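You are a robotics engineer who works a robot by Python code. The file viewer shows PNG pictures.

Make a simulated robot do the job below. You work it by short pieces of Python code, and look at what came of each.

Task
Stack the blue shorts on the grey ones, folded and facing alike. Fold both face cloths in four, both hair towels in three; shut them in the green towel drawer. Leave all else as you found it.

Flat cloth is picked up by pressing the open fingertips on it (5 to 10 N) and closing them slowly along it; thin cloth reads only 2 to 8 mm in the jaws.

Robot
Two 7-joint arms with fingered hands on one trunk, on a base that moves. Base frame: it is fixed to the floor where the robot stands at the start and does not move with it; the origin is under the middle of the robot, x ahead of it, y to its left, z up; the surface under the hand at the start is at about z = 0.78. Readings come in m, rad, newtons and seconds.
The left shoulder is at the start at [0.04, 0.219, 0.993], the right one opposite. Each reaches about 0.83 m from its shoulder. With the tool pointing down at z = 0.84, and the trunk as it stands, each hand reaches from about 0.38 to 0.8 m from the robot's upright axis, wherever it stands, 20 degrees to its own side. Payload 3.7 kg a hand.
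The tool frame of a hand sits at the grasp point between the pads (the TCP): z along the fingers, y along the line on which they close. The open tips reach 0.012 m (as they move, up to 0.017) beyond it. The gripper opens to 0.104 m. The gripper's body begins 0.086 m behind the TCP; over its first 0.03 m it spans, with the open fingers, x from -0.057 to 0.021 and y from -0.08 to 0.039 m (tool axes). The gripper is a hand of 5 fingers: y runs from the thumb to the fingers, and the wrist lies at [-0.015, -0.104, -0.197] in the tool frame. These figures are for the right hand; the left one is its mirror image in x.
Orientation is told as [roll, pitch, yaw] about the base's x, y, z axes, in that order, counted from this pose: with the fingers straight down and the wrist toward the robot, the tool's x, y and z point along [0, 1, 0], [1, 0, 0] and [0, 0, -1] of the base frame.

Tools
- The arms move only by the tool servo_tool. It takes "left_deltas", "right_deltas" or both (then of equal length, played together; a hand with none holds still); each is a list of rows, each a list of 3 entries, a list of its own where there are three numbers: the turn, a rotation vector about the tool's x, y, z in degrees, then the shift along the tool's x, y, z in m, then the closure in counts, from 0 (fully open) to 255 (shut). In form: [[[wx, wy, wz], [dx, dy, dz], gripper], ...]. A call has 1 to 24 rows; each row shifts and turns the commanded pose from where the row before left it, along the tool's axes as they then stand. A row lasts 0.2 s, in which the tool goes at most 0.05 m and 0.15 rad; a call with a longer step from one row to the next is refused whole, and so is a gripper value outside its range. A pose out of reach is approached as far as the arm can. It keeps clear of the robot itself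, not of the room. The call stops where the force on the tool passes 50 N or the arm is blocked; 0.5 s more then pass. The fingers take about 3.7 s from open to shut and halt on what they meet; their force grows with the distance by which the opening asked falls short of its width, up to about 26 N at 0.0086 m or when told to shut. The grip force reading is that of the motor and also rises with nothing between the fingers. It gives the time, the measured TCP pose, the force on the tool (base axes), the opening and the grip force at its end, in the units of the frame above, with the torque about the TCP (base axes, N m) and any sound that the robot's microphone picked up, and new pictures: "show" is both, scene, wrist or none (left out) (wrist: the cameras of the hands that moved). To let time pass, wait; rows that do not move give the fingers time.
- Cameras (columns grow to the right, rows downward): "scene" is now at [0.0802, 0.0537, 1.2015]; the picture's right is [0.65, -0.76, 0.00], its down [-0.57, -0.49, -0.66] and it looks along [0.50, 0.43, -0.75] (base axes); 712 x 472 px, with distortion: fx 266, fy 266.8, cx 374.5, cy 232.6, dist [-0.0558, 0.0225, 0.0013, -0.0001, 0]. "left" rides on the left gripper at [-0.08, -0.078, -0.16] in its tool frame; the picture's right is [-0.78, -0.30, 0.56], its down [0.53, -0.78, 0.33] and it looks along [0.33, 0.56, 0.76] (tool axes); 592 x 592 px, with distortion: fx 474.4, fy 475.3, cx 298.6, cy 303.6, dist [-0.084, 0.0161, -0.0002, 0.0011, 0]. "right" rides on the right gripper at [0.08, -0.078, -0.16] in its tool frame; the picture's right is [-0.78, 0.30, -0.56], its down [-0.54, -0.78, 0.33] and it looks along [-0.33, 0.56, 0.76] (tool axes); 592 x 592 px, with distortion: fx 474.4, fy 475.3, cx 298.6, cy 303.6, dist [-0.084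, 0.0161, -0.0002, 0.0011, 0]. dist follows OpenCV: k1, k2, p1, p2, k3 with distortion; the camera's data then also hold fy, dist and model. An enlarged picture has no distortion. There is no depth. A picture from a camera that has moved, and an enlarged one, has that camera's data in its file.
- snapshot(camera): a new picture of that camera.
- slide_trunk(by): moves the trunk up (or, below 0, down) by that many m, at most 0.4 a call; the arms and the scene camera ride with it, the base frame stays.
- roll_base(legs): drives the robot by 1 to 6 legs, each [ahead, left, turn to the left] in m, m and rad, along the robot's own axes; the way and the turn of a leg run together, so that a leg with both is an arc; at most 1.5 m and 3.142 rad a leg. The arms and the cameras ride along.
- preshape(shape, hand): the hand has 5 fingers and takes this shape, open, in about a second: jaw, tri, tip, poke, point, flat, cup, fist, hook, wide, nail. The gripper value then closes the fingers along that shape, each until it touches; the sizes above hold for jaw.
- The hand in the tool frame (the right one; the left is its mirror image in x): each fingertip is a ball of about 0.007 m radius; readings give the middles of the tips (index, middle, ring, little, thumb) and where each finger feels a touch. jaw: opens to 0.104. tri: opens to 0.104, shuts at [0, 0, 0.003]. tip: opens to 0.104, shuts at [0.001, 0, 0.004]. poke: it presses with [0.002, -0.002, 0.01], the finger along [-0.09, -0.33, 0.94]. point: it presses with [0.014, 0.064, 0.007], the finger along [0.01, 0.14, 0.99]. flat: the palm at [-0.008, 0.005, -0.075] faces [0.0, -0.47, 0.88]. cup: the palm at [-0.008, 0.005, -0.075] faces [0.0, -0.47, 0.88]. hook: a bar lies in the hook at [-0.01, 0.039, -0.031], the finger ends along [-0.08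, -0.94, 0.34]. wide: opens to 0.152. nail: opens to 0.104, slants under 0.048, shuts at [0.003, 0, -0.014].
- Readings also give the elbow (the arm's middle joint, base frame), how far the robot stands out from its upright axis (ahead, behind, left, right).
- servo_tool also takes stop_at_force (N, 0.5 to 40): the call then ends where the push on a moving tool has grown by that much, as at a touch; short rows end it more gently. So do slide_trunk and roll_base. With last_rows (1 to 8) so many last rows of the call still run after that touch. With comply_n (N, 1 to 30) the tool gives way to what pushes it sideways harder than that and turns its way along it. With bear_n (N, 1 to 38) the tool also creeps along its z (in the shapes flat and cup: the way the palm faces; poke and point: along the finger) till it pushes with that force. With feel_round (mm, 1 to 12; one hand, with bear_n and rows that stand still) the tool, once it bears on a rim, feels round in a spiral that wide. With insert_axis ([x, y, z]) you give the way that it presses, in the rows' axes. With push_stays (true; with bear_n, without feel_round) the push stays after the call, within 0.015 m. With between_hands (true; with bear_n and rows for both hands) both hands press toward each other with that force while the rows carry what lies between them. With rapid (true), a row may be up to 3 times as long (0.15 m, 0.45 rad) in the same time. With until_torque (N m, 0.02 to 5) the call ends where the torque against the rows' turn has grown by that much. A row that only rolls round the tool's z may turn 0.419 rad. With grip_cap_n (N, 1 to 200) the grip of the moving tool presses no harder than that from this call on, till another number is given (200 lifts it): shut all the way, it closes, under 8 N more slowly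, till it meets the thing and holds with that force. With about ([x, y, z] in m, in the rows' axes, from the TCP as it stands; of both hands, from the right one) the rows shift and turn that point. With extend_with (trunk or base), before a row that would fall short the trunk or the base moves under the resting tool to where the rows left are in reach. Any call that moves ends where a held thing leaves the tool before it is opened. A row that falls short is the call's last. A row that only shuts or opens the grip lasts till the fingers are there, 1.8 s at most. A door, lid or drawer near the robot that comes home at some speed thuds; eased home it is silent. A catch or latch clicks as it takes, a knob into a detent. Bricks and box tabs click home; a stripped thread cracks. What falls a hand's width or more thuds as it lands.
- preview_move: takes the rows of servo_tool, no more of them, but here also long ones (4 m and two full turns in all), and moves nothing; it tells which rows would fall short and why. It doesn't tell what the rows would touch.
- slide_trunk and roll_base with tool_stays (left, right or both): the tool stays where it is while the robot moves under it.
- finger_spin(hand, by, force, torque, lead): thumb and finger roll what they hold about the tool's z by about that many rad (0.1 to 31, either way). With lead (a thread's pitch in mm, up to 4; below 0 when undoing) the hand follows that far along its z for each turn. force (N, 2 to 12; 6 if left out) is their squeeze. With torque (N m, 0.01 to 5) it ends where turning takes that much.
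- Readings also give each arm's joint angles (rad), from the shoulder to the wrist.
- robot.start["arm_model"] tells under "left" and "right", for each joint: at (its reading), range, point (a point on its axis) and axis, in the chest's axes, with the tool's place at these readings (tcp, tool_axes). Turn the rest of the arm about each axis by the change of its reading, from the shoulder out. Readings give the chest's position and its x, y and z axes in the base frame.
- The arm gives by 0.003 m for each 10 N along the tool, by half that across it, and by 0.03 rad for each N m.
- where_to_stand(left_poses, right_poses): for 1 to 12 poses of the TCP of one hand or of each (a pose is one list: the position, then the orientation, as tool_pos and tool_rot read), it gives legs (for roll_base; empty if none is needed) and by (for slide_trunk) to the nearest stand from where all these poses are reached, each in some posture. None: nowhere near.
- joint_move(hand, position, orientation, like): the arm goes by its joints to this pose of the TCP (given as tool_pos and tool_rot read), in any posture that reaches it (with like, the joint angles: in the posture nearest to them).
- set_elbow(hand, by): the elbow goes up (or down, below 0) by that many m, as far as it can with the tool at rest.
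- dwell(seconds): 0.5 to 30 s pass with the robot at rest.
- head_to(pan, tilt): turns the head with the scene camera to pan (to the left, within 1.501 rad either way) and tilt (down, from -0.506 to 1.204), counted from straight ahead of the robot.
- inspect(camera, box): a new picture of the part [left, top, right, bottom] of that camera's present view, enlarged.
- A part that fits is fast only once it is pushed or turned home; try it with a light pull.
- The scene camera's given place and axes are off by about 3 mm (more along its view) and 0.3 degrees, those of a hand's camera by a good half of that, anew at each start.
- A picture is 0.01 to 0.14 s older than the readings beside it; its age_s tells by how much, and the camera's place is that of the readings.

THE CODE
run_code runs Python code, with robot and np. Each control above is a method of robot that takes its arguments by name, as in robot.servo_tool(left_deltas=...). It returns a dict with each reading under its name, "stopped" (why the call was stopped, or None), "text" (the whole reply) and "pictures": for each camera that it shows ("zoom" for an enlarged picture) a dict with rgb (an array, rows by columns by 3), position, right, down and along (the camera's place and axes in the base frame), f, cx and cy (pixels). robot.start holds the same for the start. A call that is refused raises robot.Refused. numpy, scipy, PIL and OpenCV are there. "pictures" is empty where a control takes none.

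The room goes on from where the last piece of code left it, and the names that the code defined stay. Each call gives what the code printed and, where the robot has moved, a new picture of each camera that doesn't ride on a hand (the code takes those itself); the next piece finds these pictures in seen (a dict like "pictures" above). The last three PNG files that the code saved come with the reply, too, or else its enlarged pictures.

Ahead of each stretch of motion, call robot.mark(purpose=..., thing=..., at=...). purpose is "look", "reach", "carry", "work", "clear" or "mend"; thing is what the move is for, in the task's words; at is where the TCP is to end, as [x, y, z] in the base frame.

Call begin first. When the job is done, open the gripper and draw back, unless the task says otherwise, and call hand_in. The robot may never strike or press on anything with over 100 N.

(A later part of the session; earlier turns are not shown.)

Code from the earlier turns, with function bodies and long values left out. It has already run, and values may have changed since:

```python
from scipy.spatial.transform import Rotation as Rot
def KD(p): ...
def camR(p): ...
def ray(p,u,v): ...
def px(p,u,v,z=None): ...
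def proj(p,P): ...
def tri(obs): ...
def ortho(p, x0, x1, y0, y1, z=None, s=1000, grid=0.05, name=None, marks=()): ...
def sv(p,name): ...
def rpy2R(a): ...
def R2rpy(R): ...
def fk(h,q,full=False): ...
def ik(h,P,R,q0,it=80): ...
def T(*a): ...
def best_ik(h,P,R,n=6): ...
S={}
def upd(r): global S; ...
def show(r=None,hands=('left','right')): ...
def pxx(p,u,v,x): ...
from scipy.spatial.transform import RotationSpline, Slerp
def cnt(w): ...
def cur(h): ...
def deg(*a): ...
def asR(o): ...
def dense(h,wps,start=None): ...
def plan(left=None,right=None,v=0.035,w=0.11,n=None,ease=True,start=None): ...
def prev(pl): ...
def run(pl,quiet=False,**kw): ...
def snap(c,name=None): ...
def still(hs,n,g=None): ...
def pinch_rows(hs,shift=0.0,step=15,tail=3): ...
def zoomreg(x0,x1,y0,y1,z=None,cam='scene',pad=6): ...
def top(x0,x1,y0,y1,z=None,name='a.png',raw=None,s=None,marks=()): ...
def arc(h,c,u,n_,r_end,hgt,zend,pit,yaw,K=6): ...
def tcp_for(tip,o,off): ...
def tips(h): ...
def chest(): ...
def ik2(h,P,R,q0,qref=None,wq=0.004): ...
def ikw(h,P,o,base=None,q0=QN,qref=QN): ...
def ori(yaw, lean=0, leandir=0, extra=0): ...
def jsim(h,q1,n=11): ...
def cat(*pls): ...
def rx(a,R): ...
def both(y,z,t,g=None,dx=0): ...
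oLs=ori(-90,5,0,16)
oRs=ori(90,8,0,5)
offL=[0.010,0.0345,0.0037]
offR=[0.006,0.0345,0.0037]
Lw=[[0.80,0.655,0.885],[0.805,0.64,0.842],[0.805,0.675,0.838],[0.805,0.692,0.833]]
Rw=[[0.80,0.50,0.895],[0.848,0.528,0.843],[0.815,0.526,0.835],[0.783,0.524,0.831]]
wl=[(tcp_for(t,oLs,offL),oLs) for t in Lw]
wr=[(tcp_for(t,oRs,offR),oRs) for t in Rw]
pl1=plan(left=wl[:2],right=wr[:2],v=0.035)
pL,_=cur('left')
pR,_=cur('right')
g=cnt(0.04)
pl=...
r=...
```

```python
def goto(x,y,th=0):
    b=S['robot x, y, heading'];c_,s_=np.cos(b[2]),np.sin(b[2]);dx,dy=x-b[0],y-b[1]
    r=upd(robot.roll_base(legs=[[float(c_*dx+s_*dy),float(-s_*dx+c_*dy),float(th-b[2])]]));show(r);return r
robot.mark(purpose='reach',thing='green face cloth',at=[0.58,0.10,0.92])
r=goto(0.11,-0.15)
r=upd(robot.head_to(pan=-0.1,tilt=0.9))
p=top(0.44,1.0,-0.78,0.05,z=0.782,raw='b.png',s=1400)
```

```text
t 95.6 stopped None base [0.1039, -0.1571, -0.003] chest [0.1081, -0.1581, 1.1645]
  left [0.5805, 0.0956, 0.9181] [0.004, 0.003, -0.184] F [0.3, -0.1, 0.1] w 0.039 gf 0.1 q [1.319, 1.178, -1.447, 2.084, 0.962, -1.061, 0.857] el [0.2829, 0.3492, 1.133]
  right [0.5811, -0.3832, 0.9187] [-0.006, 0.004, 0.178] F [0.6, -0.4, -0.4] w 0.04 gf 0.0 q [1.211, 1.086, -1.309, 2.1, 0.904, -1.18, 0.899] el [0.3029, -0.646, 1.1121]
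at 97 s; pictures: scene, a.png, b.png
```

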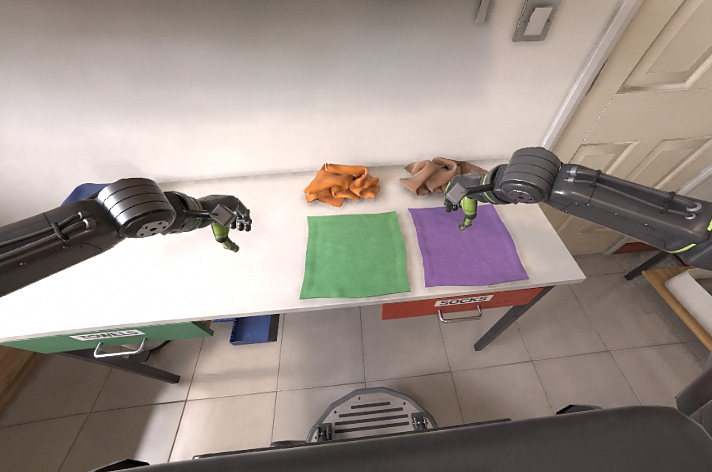

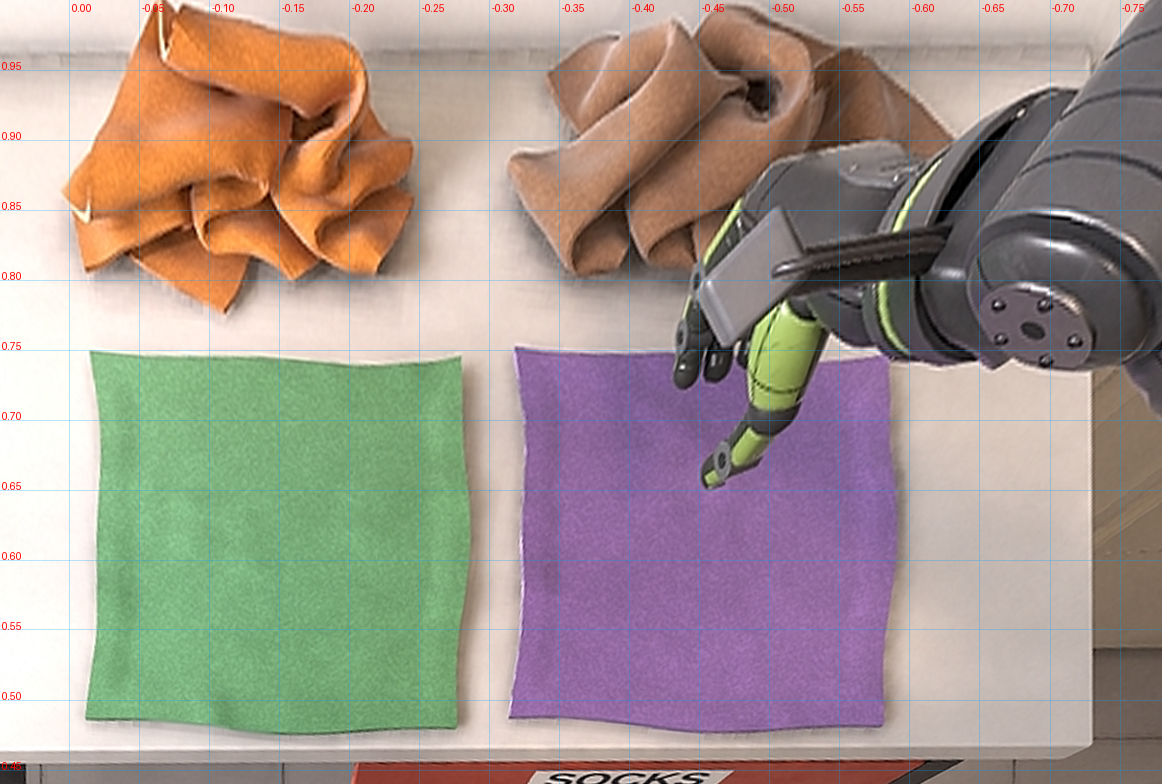

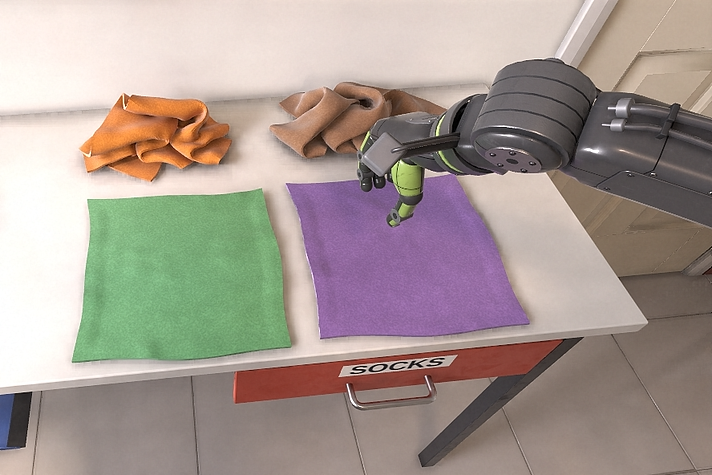

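```python
g=cnt(0.036)
def foldarc(p0,p1,hgt,o0,o1,K=6,pw=1.0):
    p0=np.array(p0,float);p1=np.array(p1,float);sl=Slerp([0,1],Rot.from_matrix([asR(o0),asR(o1)]));out=[]
    for k in range(1,K+1):
        f=k/K;th=np.pi*f;s=(1-np.cos(th))/2
        out.append((p0+(p1-p0)*s+[0,0,hgt*np.sin(th)],sl(f**pw).as_matrix()))
    return out
hl=[([0.69,-0.01,0.87],[0,0,-3],g),([0.728,-0.035,0.815],[0,0,0],g)];hr=[([0.69,-0.29,0.87],[0,0,3],g),([0.725,-0.261,0.815],[0,0,0],g)]
for pit in(-50,-40):
    ok=prev(plan(left=hl+foldarc([0.705,-0.035,0.79],[0.523,-0.033,0.805],0.085,[0,0,0],[0,pit,0]),right=hr+foldarc([0.702,-0.261,0.79],[0.52,-0.259,0.805],0.085,[0,0,0],[0,pit,0]),v=0.045,w=0.14))
robot.mark(purpose='reach',thing='green face cloth',at=[0.728,-0.035,0.815])
r=run(plan(left=hl,right=hr),show='wrist')
Lp,Rp=r['pictures']['left'],r['pictures']['right']
ortho(Lp,0.66,0.80,-0.12,0.02,z=0.782,s=4000,grid=0.01,name='a.png',marks=tips('left'));ortho(Rp,0.66,0.80,-0.32,-0.18,z=0.782,s=4000,grid=0.01,name='b.png',marks=tips('right'))
```

```text
13 rows: every row is in reach
left fingertips at the last pose, as now bent (base frame): [[0.544, -0.04, 0.823], [0.544, -0.023, 0.823], [0.541, -0.006, 0.826], [0.533, 0.009, 0.835], [0.508, -0.034, 0.782]]
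right fingertips at the last pose, as now bent (base frame): [[0.541, -0.254, 0.823], [0.541, -0.271, 0.823], [0.538, -0.287, 0.827], [0.53, -0.302, 0.836], [0.504, -0.26, 0.782]]
13 rows: every row is in reach
left fingertips at the last pose, as now bent (base frame): [[0.546, -0.04, 0.819], [0.546, -0.023, 0.819], [0.544, -0.006, 0.823], [0.537, 0.009, 0.832], [0.504, -0.034, 0.785]]
right fingertips at the last pose, as now bent (base frame): [[0.543, -0.254, 0.819], [0.543, -0.271, 0.819], [0.542, -0.287, 0.823], [0.535, -0.302, 0.834], [0.501, -0.26, 0.785]]
t 99.7 stopped None base [0.1078, -0.1529, 0.0] chest [0.1105, -0.1546, 1.1644]
  left [0.7288, -0.0358, 0.8144] [0.0, 0.0, -0.002] F [0.2, -0.2, 0.1] w 0.037 gf 0.0 q [1.216, 0.466, -1.496, 1.332, 0.716, -1.038, 1.073] el [0.4221, 0.1889, 1.0651]
  right [0.7259, -0.2612, 0.8158] [0.0, -0.002, 0.002] F [0.2, -0.1, -0.3] w 0.0362 gf 0.0 q [1.15, 0.433, -1.384, 1.335, 0.649, -1.101, 1.037] el [0.4181, -0.489, 1.047]
  * left joints allow a turn about the tool's z of [1.396, -1.396]
  * right joints allow a turn about the tool's z of [1.396, -1.396]
at 100 s; pictures: scene, a.png, b.png
```

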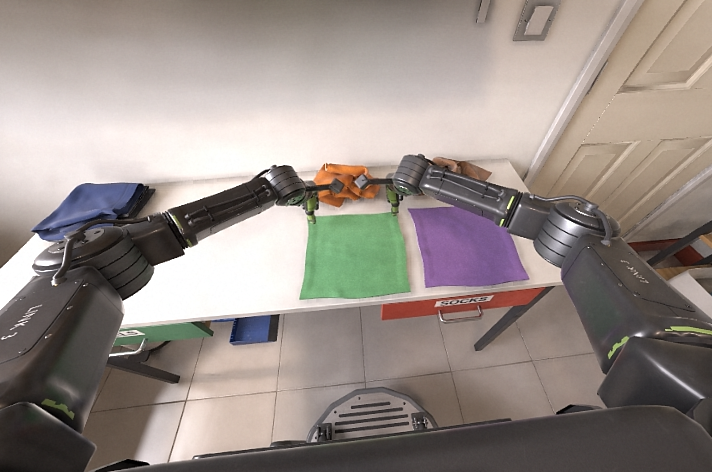

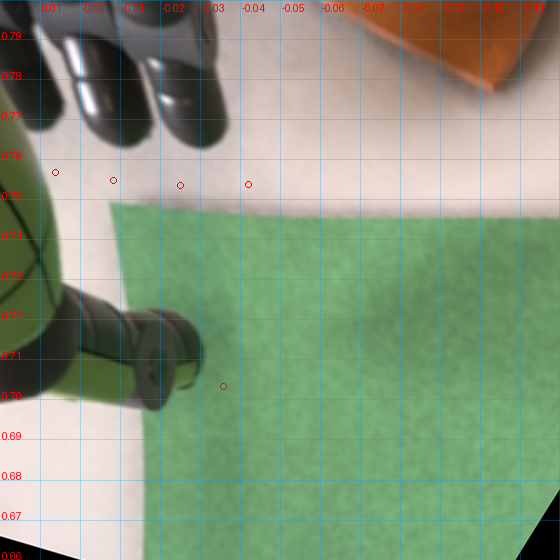

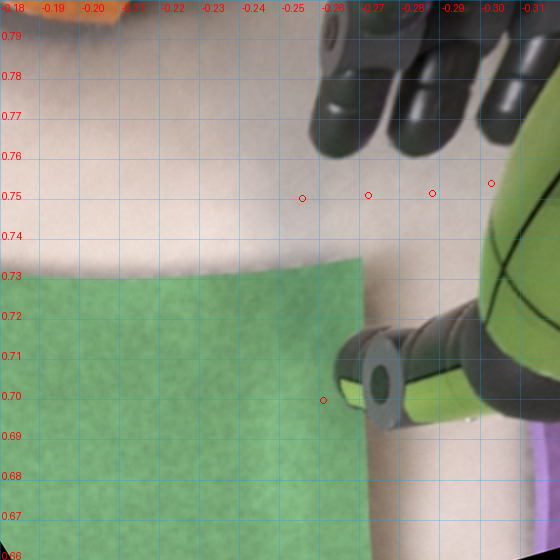

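```python
pl=plan(left=[([0.730,-0.032,0.796],[0,0,0])],right=[([0.717,-0.252,0.796],[0,0,0])],v=0.015)
prev(pl)
robot.mark(purpose='reach',thing='green face cloth',at=[0.730,-0.032,0.792])
r=run(pl,quiet=True)
robot.mark(purpose='work',thing='green face cloth',at=[0.708,-0.032,0.79])
r=run(cat(still(['left','right'],7),pinch_rows(['left','right'],-0.02,step=13)),bear_n=6,grip_cap_n=12,show='wrist')
sv(r['pictures']['left'],'b.png');sv(r['pictures']['right'],'c.png')
p=top(0.44,0.80,-0.33,0.03,z=0.782);print(r['left_fingertips'],r['right_fingertips'])
```

```text
4 rows: every row is in reach
left fingertips at the last pose, as now bent (base frame): [[0.754, -0.038, 0.792], [0.754, -0.021, 0.792], [0.755, -0.004, 0.796], [0.757, 0.01, 0.808], [0.703, -0.032, 0.793]]
right fingertips at the last pose, as now bent (base frame): [[0.741, -0.246, 0.792], [0.741, -0.263, 0.792], [0.741, -0.279, 0.796], [0.744, -0.294, 0.808], [0.69, -0.252, 0.793]]
t 104.8 stopped None base [0.1077, -0.1529, 0.0] chest [0.1087, -0.1544, 1.1643]
  left [0.7091, -0.0329, 0.7927] [-0.002, -0.002, -0.003] F [-0.3, -0.5, 5.1] w 0.001 gf 11.8 q [1.159, 0.496, -1.496, 1.388, 0.649, -1.033, 1.124] el [0.4119, 0.198, 1.0509]
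  right [0.6967, -0.2514, 0.7867] [0.002, -0.005, 0.002] F [-0.3, 0.4, 5.6] w 0.0158 gf 12.4 q [1.073, 0.445, -1.396, 1.414, 0.553, -1.11, 1.124] el [0.4069, -0.4929, 1.0269]
  * left_mean force [1.54, -0.65, 7.12]
  * right_mean force [2.1, 0.42, 6.43]
  * right_touch [[0.0101, 0.0132, 0.0116], None, None, None, None]
  * left joints allow a turn about the tool's z of [1.571, -1.571]
  * right joints allow a turn about the tool's z of [1.571, -1.745]
[[-0.0063, 0.0089, 0.004], [0.0113, 0.0068, 0.0048], [0.0276, 0.0003, 0.0003], [0.0419, 0.0021, -0.0132], [-0.0013, -0.0091, 0.0039]] [[0.0049, 0.0122, 0.0032], [-0.011, 0.0114, 0.0016], [-0.027, 0.0103, 0.0002], [-0.0427, 0.012, -0.0125], [-0.0011, -0.0056, -0.0004]]
at 105 s; pictures: scene, b.png, c.png, a.png
```

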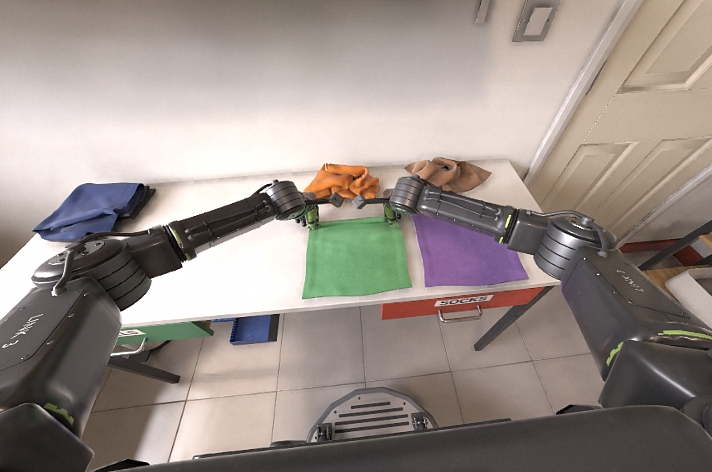

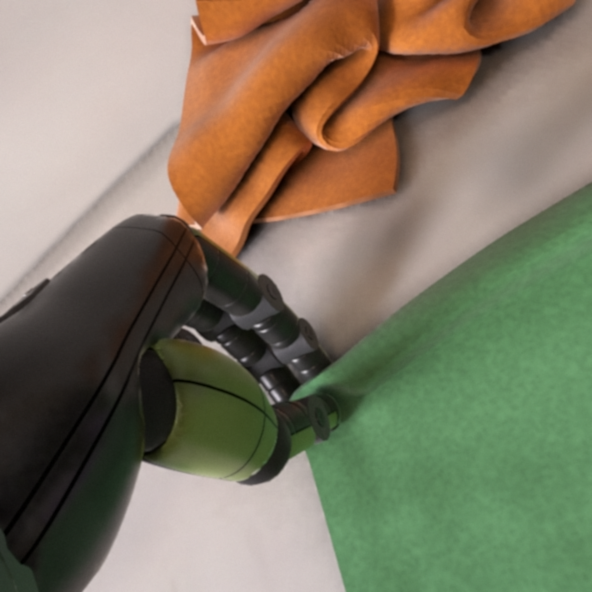

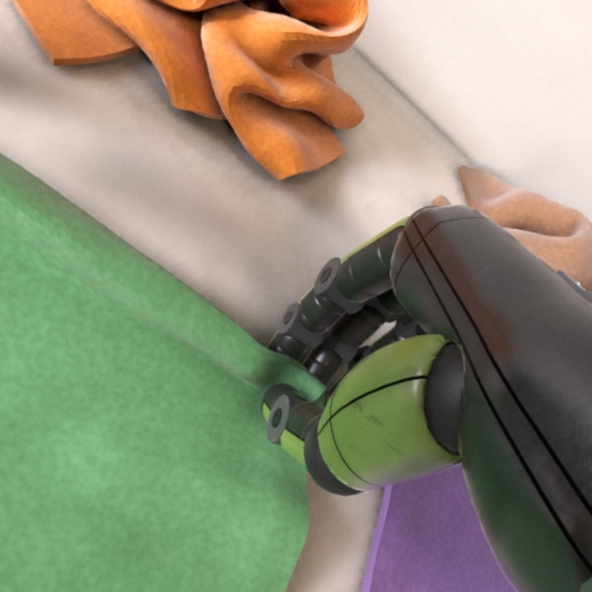

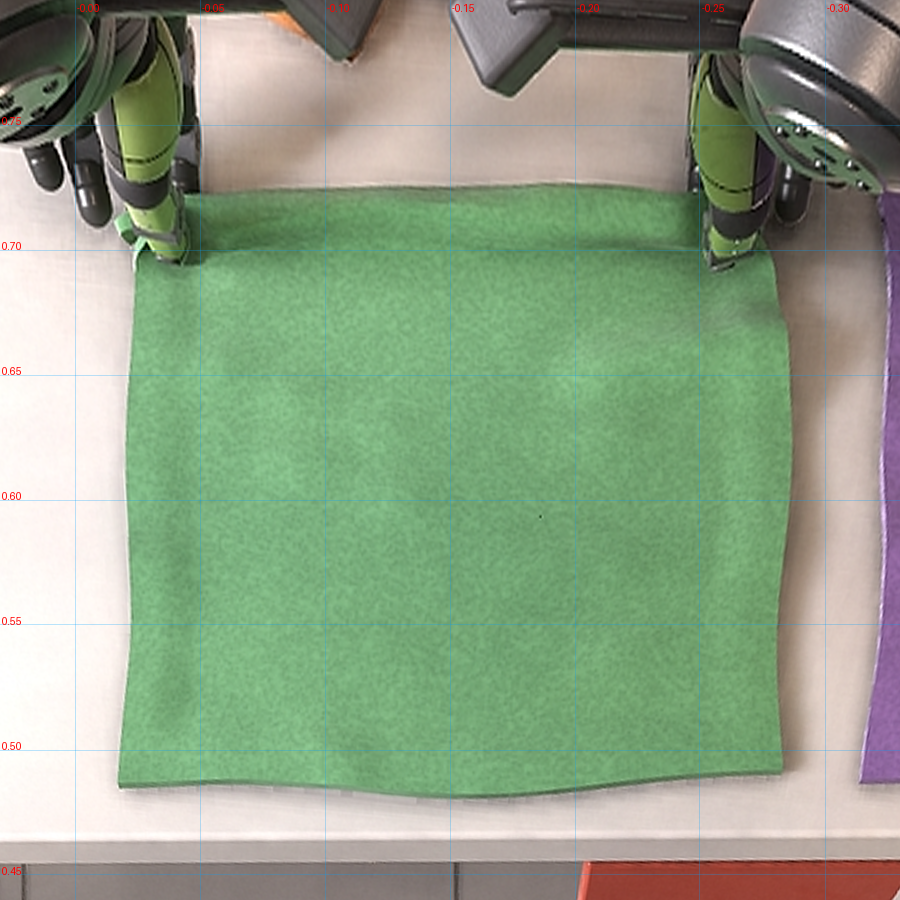

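```python
pL,RL=cur('left');pR,RR=cur('right')
AL=foldarc(pL,[0.522,-0.033,0.808],0.085,RL,[0,-50,0]);AR=foldarc(pR,[0.521,-0.253,0.808],0.085,RR,[0,-50,0])
prev(plan(left=AL,right=AR,v=0.025))
robot.mark(purpose='work',thing='green face cloth',at=[0.522,-0.033,0.808])
r=run(plan(left=AL[:3],right=AR[:3],v=0.025),show='wrist')
sv(r['pictures']['left'],'b.png');sv(r['pictures']['right'],'c.png');sv(zoomreg(0.44,0.80,-0.33,0.03,z=0.80),'a.png')
```

```text
13 rows: every row is in reach
left fingertips at the last pose, as now bent (base frame): [[0.53, -0.039, 0.808], [0.53, -0.022, 0.806], [0.522, -0.005, 0.805], [0.513, 0.009, 0.815], [0.518, -0.034, 0.796]]
right fingertips at the last pose, as now bent (base frame): [[0.53, -0.247, 0.812], [0.53, -0.264, 0.813], [0.527, -0.28, 0.813], [0.519, -0.296, 0.822], [0.516, -0.253, 0.801]]
t 107.1 stopped None base [0.1078, -0.1529, 0.0] chest [0.1093, -0.1544, 1.1636]
  left [0.6159, -0.0327, 0.8826] [-0.003, -0.433, 0.005] F [0.4, -0.7, 0.0] w 0.0 gf 11.8 q [1.052, 0.747, -1.51, 2.119, 0.014, -1.375, 1.529] el [0.362, 0.265, 1.0431]
  right [0.6091, -0.2525, 0.879] [0.0, -0.435, 0.0] F [0.3, 0.0, -0.2] w 0.008 gf 12.5 q [0.965, 0.663, -1.435, 2.108, -0.033, -1.436, 1.468] el [0.364, -0.554, 1.0171]
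  * left joints allow a turn about the tool's z of [1.396, -0.873]
  * right joints allow a turn about the tool's z of [1.396, -1.396]
at 107 s; pictures: scene, b.png, c.png, a.png
```

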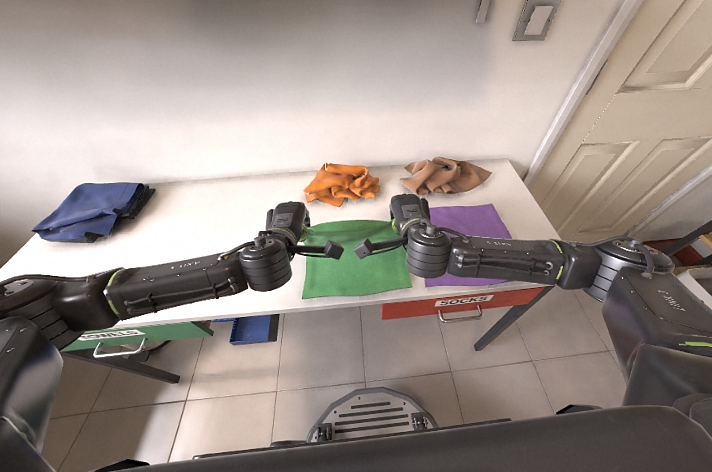

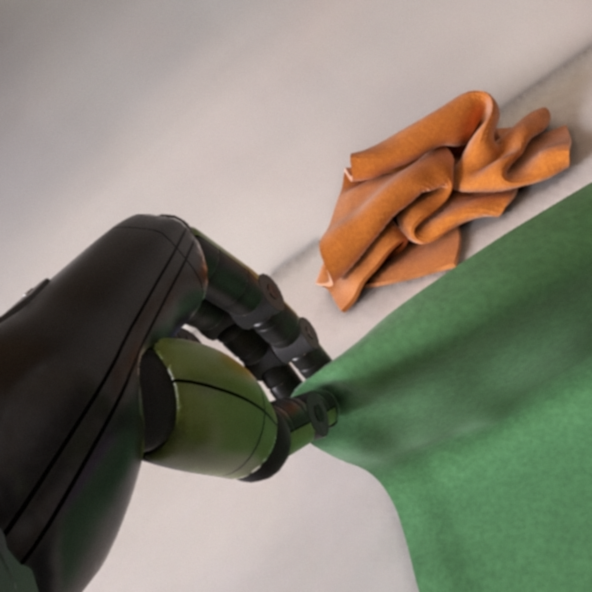

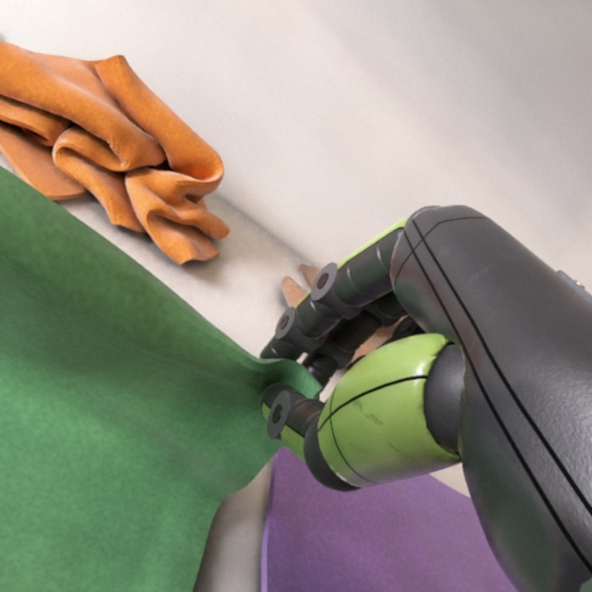

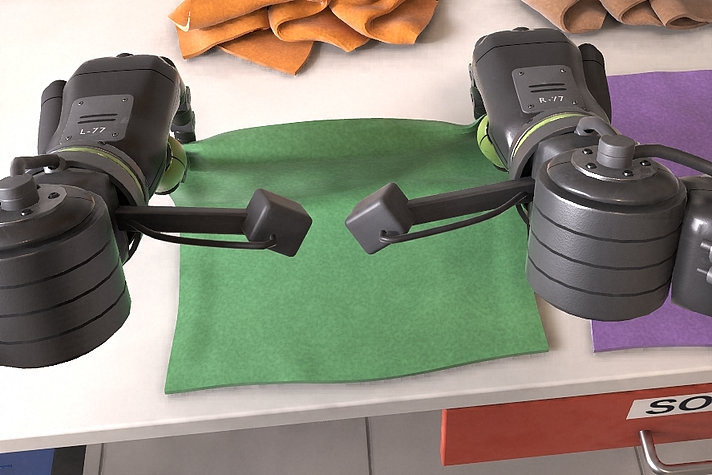

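```python
r=run(plan(left=AL[3:],right=AR[3:],v=0.025),show='wrist')
sv(r['pictures']['left'],'b.png');sv(r['pictures']['right'],'c.png');p=top(0.42,0.72,-0.33,0.03,z=0.787)
```

```text
t 109.2 stopped None base [0.1078, -0.1529, 0.0] chest [0.1081, -0.1546, 1.1647]
  left [0.5219, -0.0329, 0.8072] [0.003, -0.874, -0.005] F [0.2, -0.6, 0.2] w 0.0 gf 12.4 q [0.681, 0.703, -1.827, 2.028, -0.981, -1.59, 1.894] el [0.304, 0.255, 0.9642]
  right [0.52, -0.2526, 0.8081] [-0.002, -0.869, 0.002] F [-0.2, -0.5, 0.0] w 0.0077 gf 12.1 q [0.642, 0.634, -1.78, 2.011, -0.977, -1.599, 1.833] el [0.3029, -0.546, 0.9489]
  * left joints allow a turn about the tool's z of [5.061, -2.618]
  * right joints allow a turn about the tool's z of [2.443, -5.236]
at 109 s; pictures: scene, b.png, c.png, a.png
```

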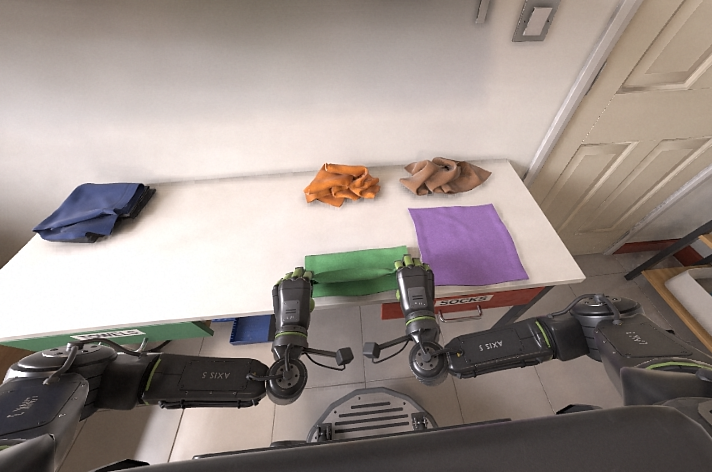

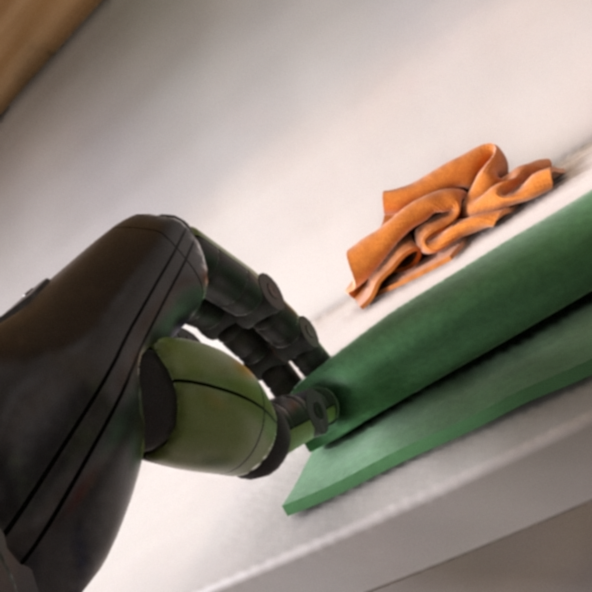

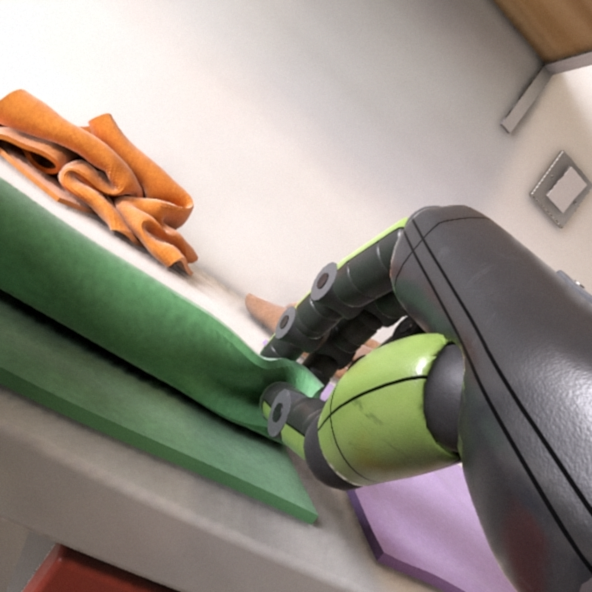

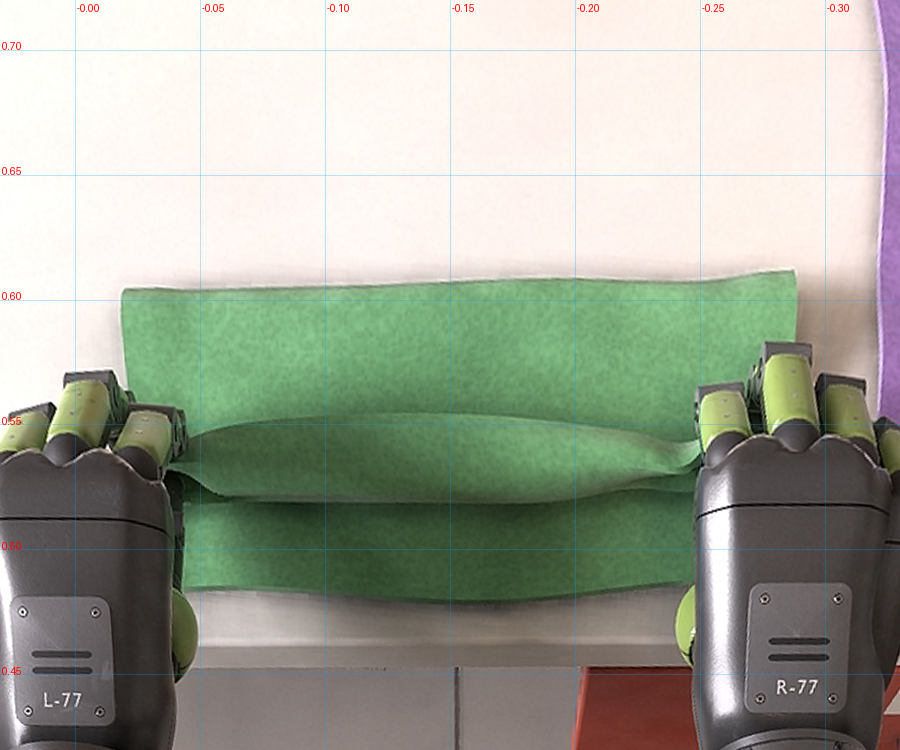

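```python
pL,RL=cur('left');pR,RR=cur('right');g=cnt(0.028)
robot.mark(purpose='clear',thing='green face cloth',at=[0.51,-0.033,0.813])
r=run(plan(left=[(pL+[-0.012,0,0.007],None,g)],right=[(pR+[-0.012,0,0.007],None,g)],n=6,ease=False),show='wrist')
sv(r['pictures']['left'],'b.png');sv(r['pictures']['right'],'c.png');p=top(0.42,0.72,-0.33,0.03,z=0.787);print(tips('left'),tips('right'))
```

```text
t 110.7 stopped None base [0.1078, -0.1529, 0.0] chest [0.108, -0.1546, 1.1645]
  left [0.5098, -0.0323, 0.8141] [0.005, -0.874, -0.007] F [0.5, -0.2, 0.1] w 0.0262 gf 0.0 q [0.684, 0.712, -1.855, 2.073, -0.991, -1.63, 1.874] el [0.3029, 0.2572, 0.9658]
  right [0.5083, -0.2529, 0.8155] [-0.003, -0.867, 0.002] F [0.2, -0.9, -0.2] w 0.027 gf 0.0 q [0.628, 0.644, -1.785, 2.058, -0.995, -1.625, 1.803] el [0.2991, -0.5491, 0.948]
  * left joints allow a turn about the tool's z of [5.061, -2.618]
  * right joints allow a turn about the tool's z of [2.443, -5.061]
[[ 0.526 -0.039  0.828]
 [ 0.527 -0.021  0.828]
 [ 0.523 -0.005  0.83 ]
 [ 0.516  0.011  0.839]
 [ 0.499 -0.032  0.796]] [[ 0.526 -0.247  0.829]
 [ 0.525 -0.264  0.828]
 [ 0.523 -0.28   0.832]
 [ 0.515 -0.295  0.841]
 [ 0.496 -0.253  0.797]]
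at 111 s; pictures: scene, b.png, c.png, a.png
```

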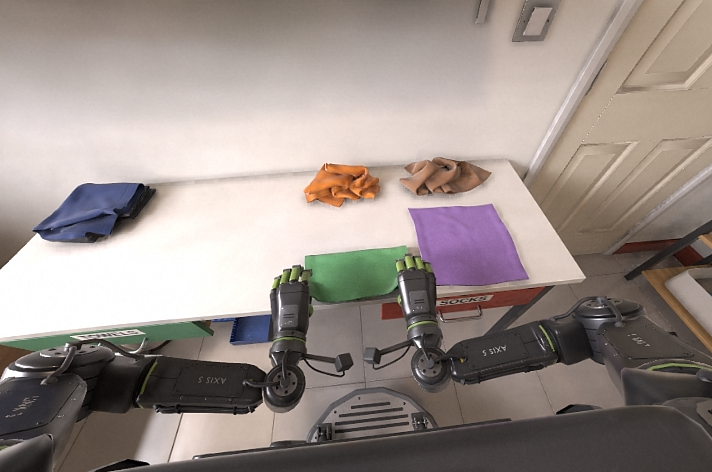

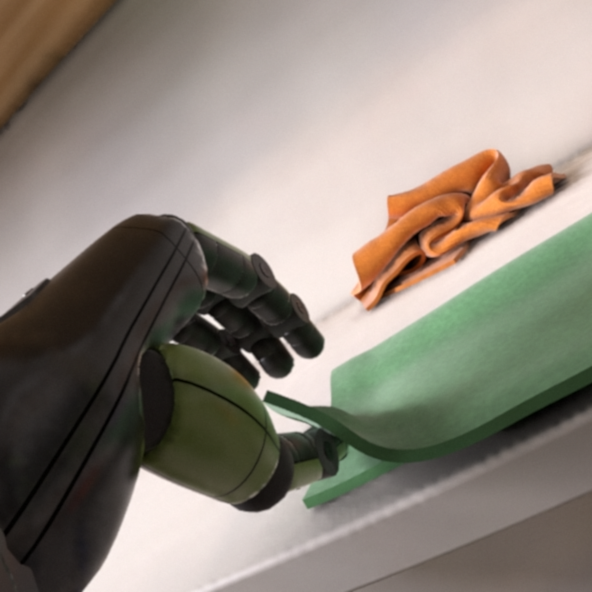

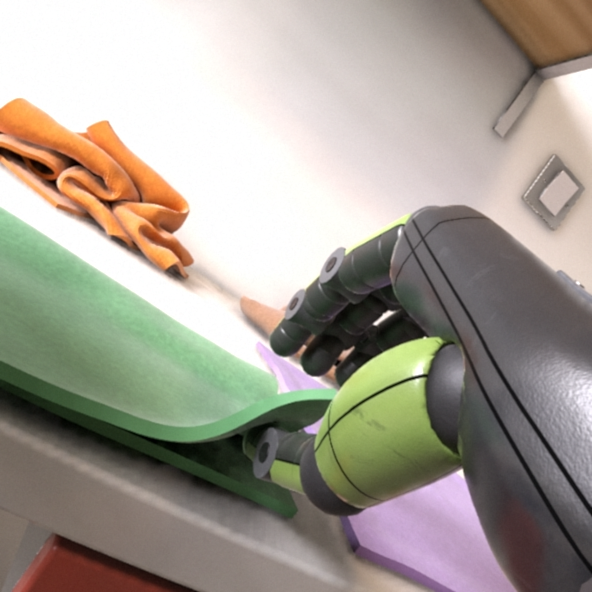

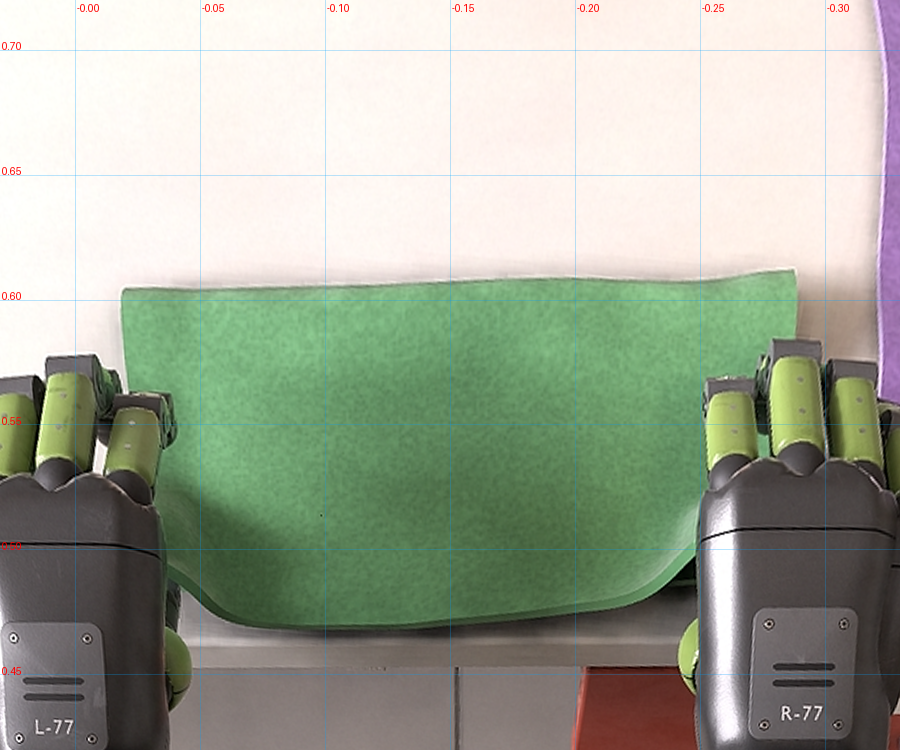

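```python
pL,RL=cur('left');pR,RR=cur('right');g=cnt(0.045)
oL=ori(-90)
wl=[(pL+[-0.04,0.004,0.004],None,cnt(0.032)),([0.475,-0.035,0.86],[0,-35,-10],cnt(0.036)),([0.52,-0.12,0.875],[0,-10,-55],g),([0.54,-0.262,0.825],oL,g)]
wr=[(pR+[-0.04,-0.004,0.004],None,cnt(0.032)),([0.475,-0.30,0.865],[0,-35,0],cnt(0.036)),([0.53,-0.45,0.90],[0,-15,0],cnt(0.036)),([0.56,-0.53,0.91],[0,0,0],cnt(0.036))]
pl=plan(left=wl,right=wr,v=0.035,w=0.13)
ok=prev(pl)
fa=foldarc([0.54,-0.24,0.79],[0.54,-0.065,0.815],0.08,oL,ori(-90,0,0,-50))
prev(plan(left=wl+fa,right=wr+[wr[-1]]*6,v=0.045,w=0.14))
```

```text
17 rows: right hand would fall short: row 6, 7 (row 6: joint 4 at its end (1 is at the shoulder); short by 0.005 m and 0.017 rad; another posture of the arm reaches the last pose; with extend_with the robot looks for a place from which the rows are in reach)
left fingertips at the last pose, as now bent (base frame): [[0.534, -0.283, 0.82], [0.551, -0.283, 0.82], [0.568, -0.283, 0.824], [0.583, -0.285, 0.836], [0.54, -0.24, 0.821]]
right fingertips at the last pose, as now bent (base frame): [[0.58, -0.524, 0.905], [0.58, -0.541, 0.905], [0.581, -0.557, 0.909], [0.582, -0.572, 0.921], [0.537, -0.53, 0.906]]
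22 rows: right hand would fall short: row 6, 7 (row 6: joint 4 at its end (1 is at the shoulder); short by 0.018 m and 0.035 rad; another posture of the arm reaches the last pose; with extend_with the robot looks for a place from which the rows are in reach)
left fingertips at the last pose, as now bent (base frame): [[0.534, -0.082, 0.828], [0.551, -0.082, 0.828], [0.568, -0.079, 0.831], [0.583, -0.071, 0.84], [0.54, -0.054, 0.796]]
right fingertips at the last pose, as now bent (base frame): [[0.58, -0.524, 0.905], [0.58, -0.541, 0.905], [0.581, -0.557, 0.909], [0.582, -0.572, 0.921], [0.537, -0.53, 0.906]]
at 111 s; pictures: scene
```

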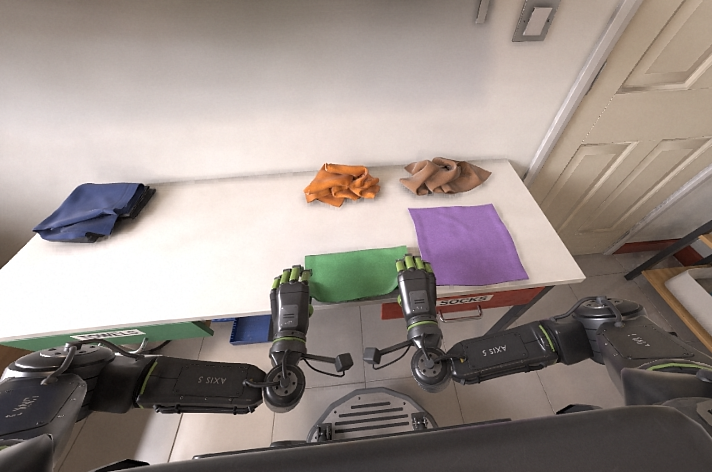

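```python
wl=[(pL+[-0.02,0.033,0.004],None,cnt(0.032)),([0.495,0.0,0.865],[0,-35,-10],cnt(0.036)),([0.525,-0.12,0.875],[0,-10,-55],g),([0.54,-0.262,0.825],oL,g)]
wr=[(pR+[-0.02,-0.033,0.004],None,cnt(0.032)),([0.505,-0.32,0.865],[0,-32,0],cnt(0.036)),([0.55,-0.45,0.90],[0,-12,0],cnt(0.036)),([0.57,-0.53,0.91],[0,0,0],cnt(0.036))]
pl=plan(left=wl,right=wr,v=0.035,w=0.13)
if prev(pl):
    robot.mark(purpose='reach',thing='green face cloth',at=[0.54,-0.262,0.825])
    r=run(pl,show='wrist');Lp=r['pictures']['left'];sv(Lp,'c.png')
    ortho(Lp,0.44,0.64,-0.34,-0.14,z=0.786,s=3500,grid=0.01,name='b.png',marks=tips('left'));p=top(0.42,0.72,-0.33,0.03,z=0.787)
```

```text
17 rows: every row is in reach
left fingertips at the last pose, as now bent (base frame): [[0.535, -0.283, 0.82], [0.552, -0.283, 0.821], [0.569, -0.283, 0.825], [0.584, -0.285, 0.837], [0.541, -0.24, 0.822]]
right fingertips at the last pose, as now bent (base frame): [[0.59, -0.524, 0.905], [0.59, -0.541, 0.905], [0.591, -0.557, 0.909], [0.592, -0.572, 0.921], [0.547, -0.53, 0.906]]
t 114.9 stopped None base [0.1078, -0.1529, 0.0] chest [0.1091, -0.1573, 1.1645]
  left [0.5404, -0.2628, 0.8248] [-0.002, 0.004, -1.564] F [0.2, -0.2, 0.3] w 0.043 gf 0.0 q [1.881, -0.147, -2.566, 1.45, 0.398, 0.291, 1.484] el [0.45, 0.007, 1.2441]
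  right [0.5694, -0.5309, 0.9094] [0.007, -0.005, 0.002] F [0.5, 0.3, -0.6] w 0.035 gf 0.0 q [1.246, 1.431, -1.412, 2.002, 1.038, -0.915, 0.744] el [0.2078, -0.6849, 1.148]
  * left joints allow a turn about the tool's z of [1.222, -2.793]
  * right joints allow a turn about the tool's z of [2.443, -3.316]
at 115 s; pictures: scene, c.png, b.png, a.png
```

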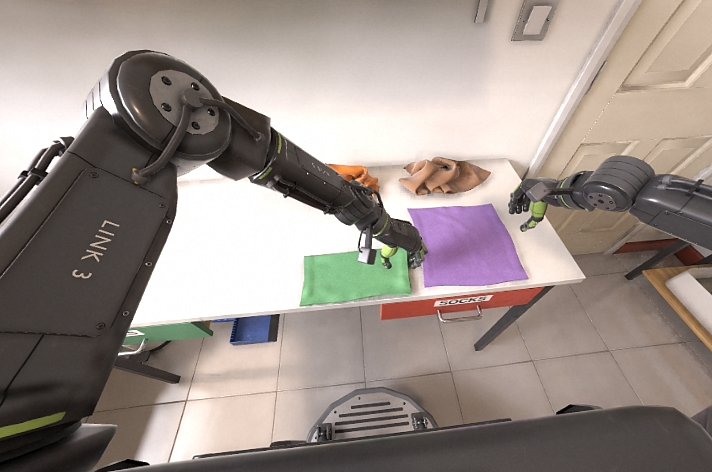

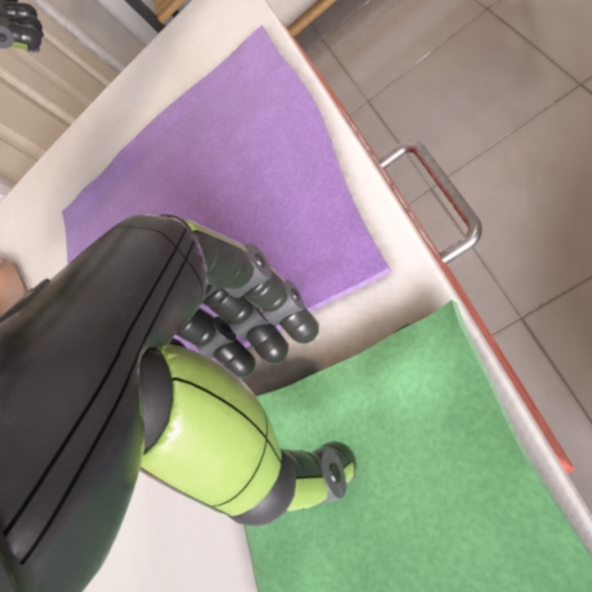

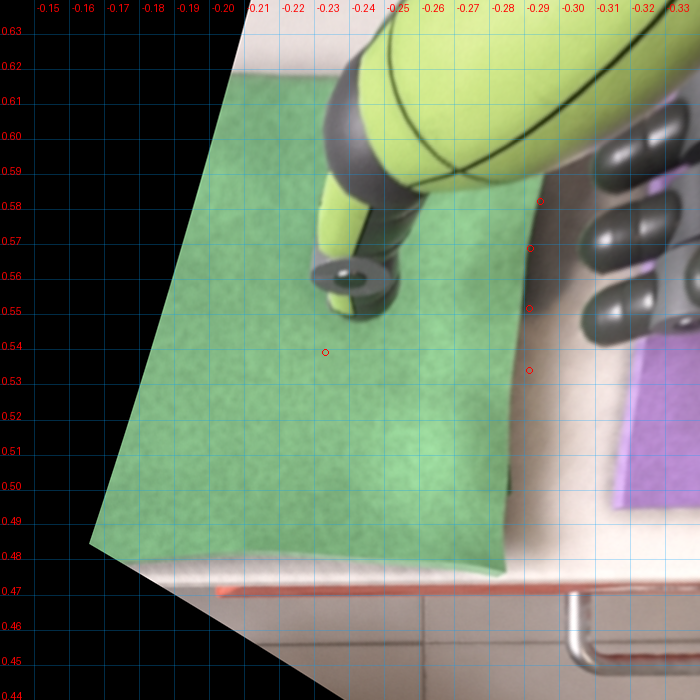

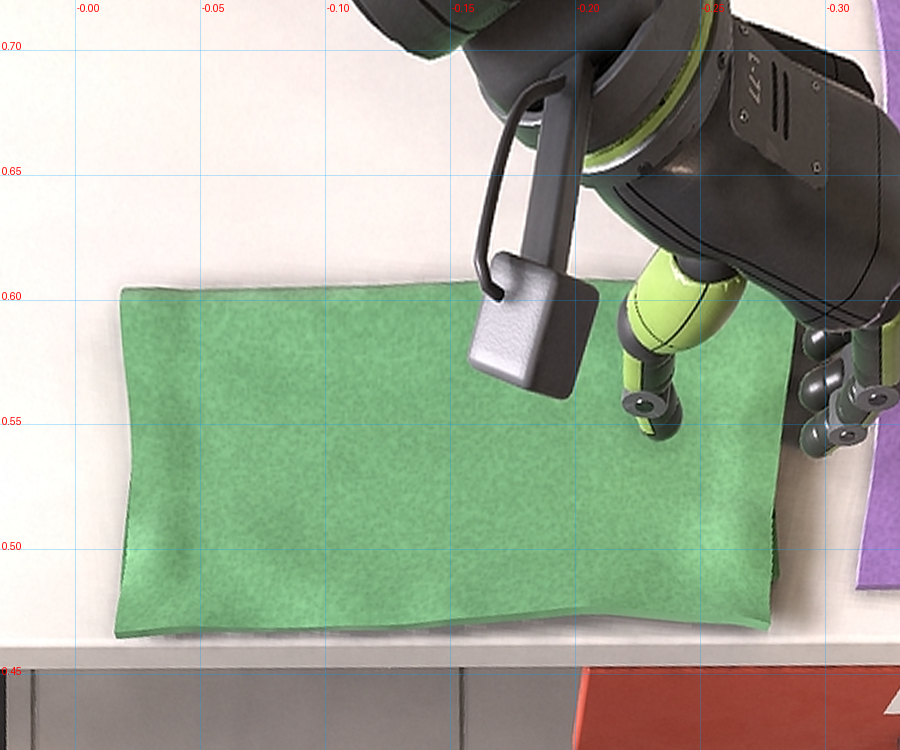

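```python
fa=foldarc([0.546,-0.242,0.793],[0.543,-0.078,0.82],0.08,oL,ori(-90,0,0,-50))
ok=prev(plan(left=[([0.546,-0.262,0.80],oL),([0.546,-0.242,0.793],oL)]+fa,v=0.025))
if ok:
    robot.mark(purpose='reach',thing='green face cloth',at=[0.546,-0.262,0.795])
    r=run(plan(left=[([0.546,-0.262,0.80],oL)],v=0.015),quiet=True)
    robot.mark(purpose='work',thing='green face cloth',at=[0.546,-0.242,0.793])
    r=run(cat(still(['left'],7),pinch_rows(['left'],-0.02,step=13)),bear_n=6,grip_cap_n=14,show='wrist')
    sv(r['pictures']['left'],'b.png');p=top(0.42,0.72,-0.33,0.03,z=0.787);print(r['left_fingertips'])
```

```text
14 rows: every row is in reach
left fingertips at the last pose, as now bent (base frame): [[0.538, -0.099, 0.839], [0.555, -0.099, 0.839], [0.572, -0.096, 0.842], [0.586, -0.089, 0.852], [0.544, -0.061, 0.794]]
t 121.1 stopped None base [0.1078, -0.1529, 0.0] chest [0.1084, -0.1573, 1.1643]
  left [0.5467, -0.2425, 0.7966] [0.004, -0.007, -1.569] F [-0.1, -2.1, 6.6] w 0.0135 gf 13.7 q [1.778, -0.061, -2.534, 1.422, 0.232, 0.276, 1.513] el [0.46, 0.033, 1.214]
  * left_mean force [-0.2, -2.31, 6.74]
  * right_mean force [0.22, -0.02, -0.38]
  * left joints allow a turn about the tool's z of [1.222, -2.967]
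[[-0.005, 0.0125, 0.0032], [0.0113, 0.0133, 0.0027], [0.0274, 0.0093, 0.0], [0.0431, 0.0114, -0.0119], [-0.0024, -0.0047, -0.0002]]
at 121 s; pictures: scene, b.png, a.png
```

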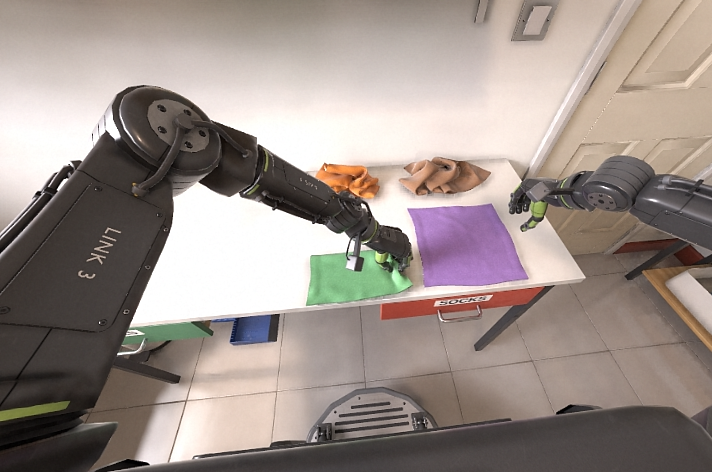

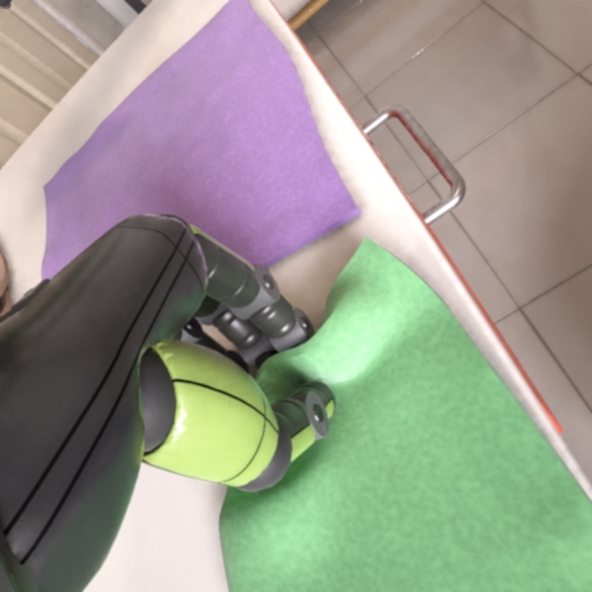

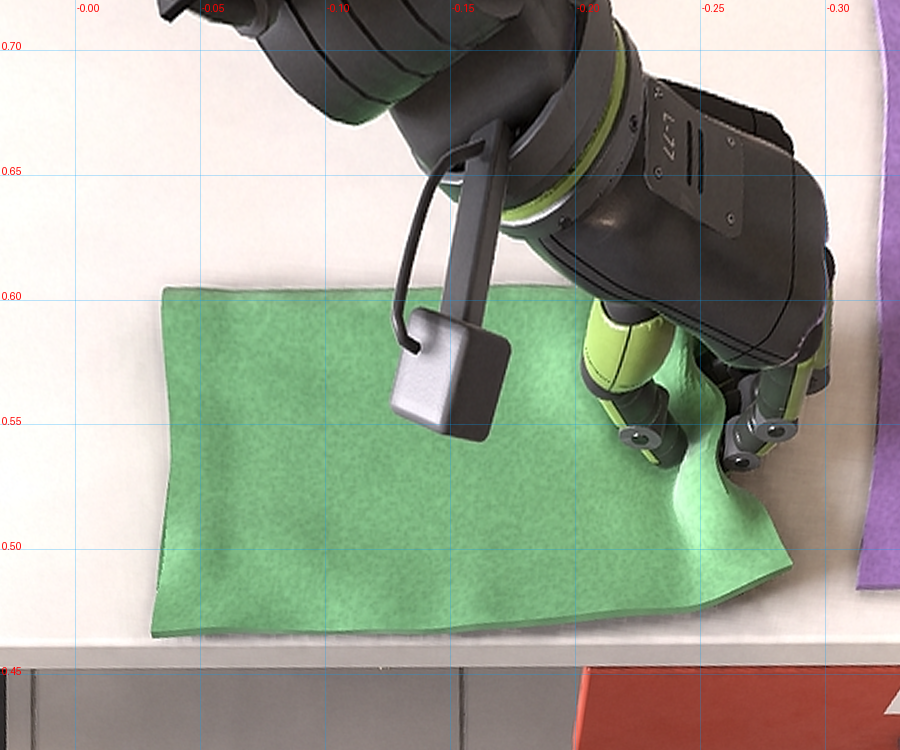

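```python
pL,RL=cur('left')
fa=foldarc(pL,[0.544,-0.088,0.82],0.08,RL,ori(-90,0,0,-50))
robot.mark(purpose='work',thing='green face cloth',at=[0.544,-0.088,0.82])
r=run(plan(left=fa[:2],v=0.025),show='wrist')
sv(r['pictures']['left'],'b.png');sv(zoomreg(0.42,0.68,-0.33,0.0,z=0.80),'a.png');sv(snap('right'),'c.png')
```

```text
t 122.6 stopped None base [0.1078, -0.1529, 0.0] chest [0.109, -0.1562, 1.164]
  left [0.5456, -0.204, 0.8692] [-0.002, -0.29, -1.571] F [0.1, -0.1, -0.1] w 0.0097 gf 14.1 q [1.752, 0.354, -2.293, 1.632, 0.119, 0.33, 1.368] el [0.447, 0.16, 1.2061]
  * left joints allow a turn about the tool's z of [5.061, -3.316]
at 123 s; pictures: scene, b.png, a.png, c.png
```

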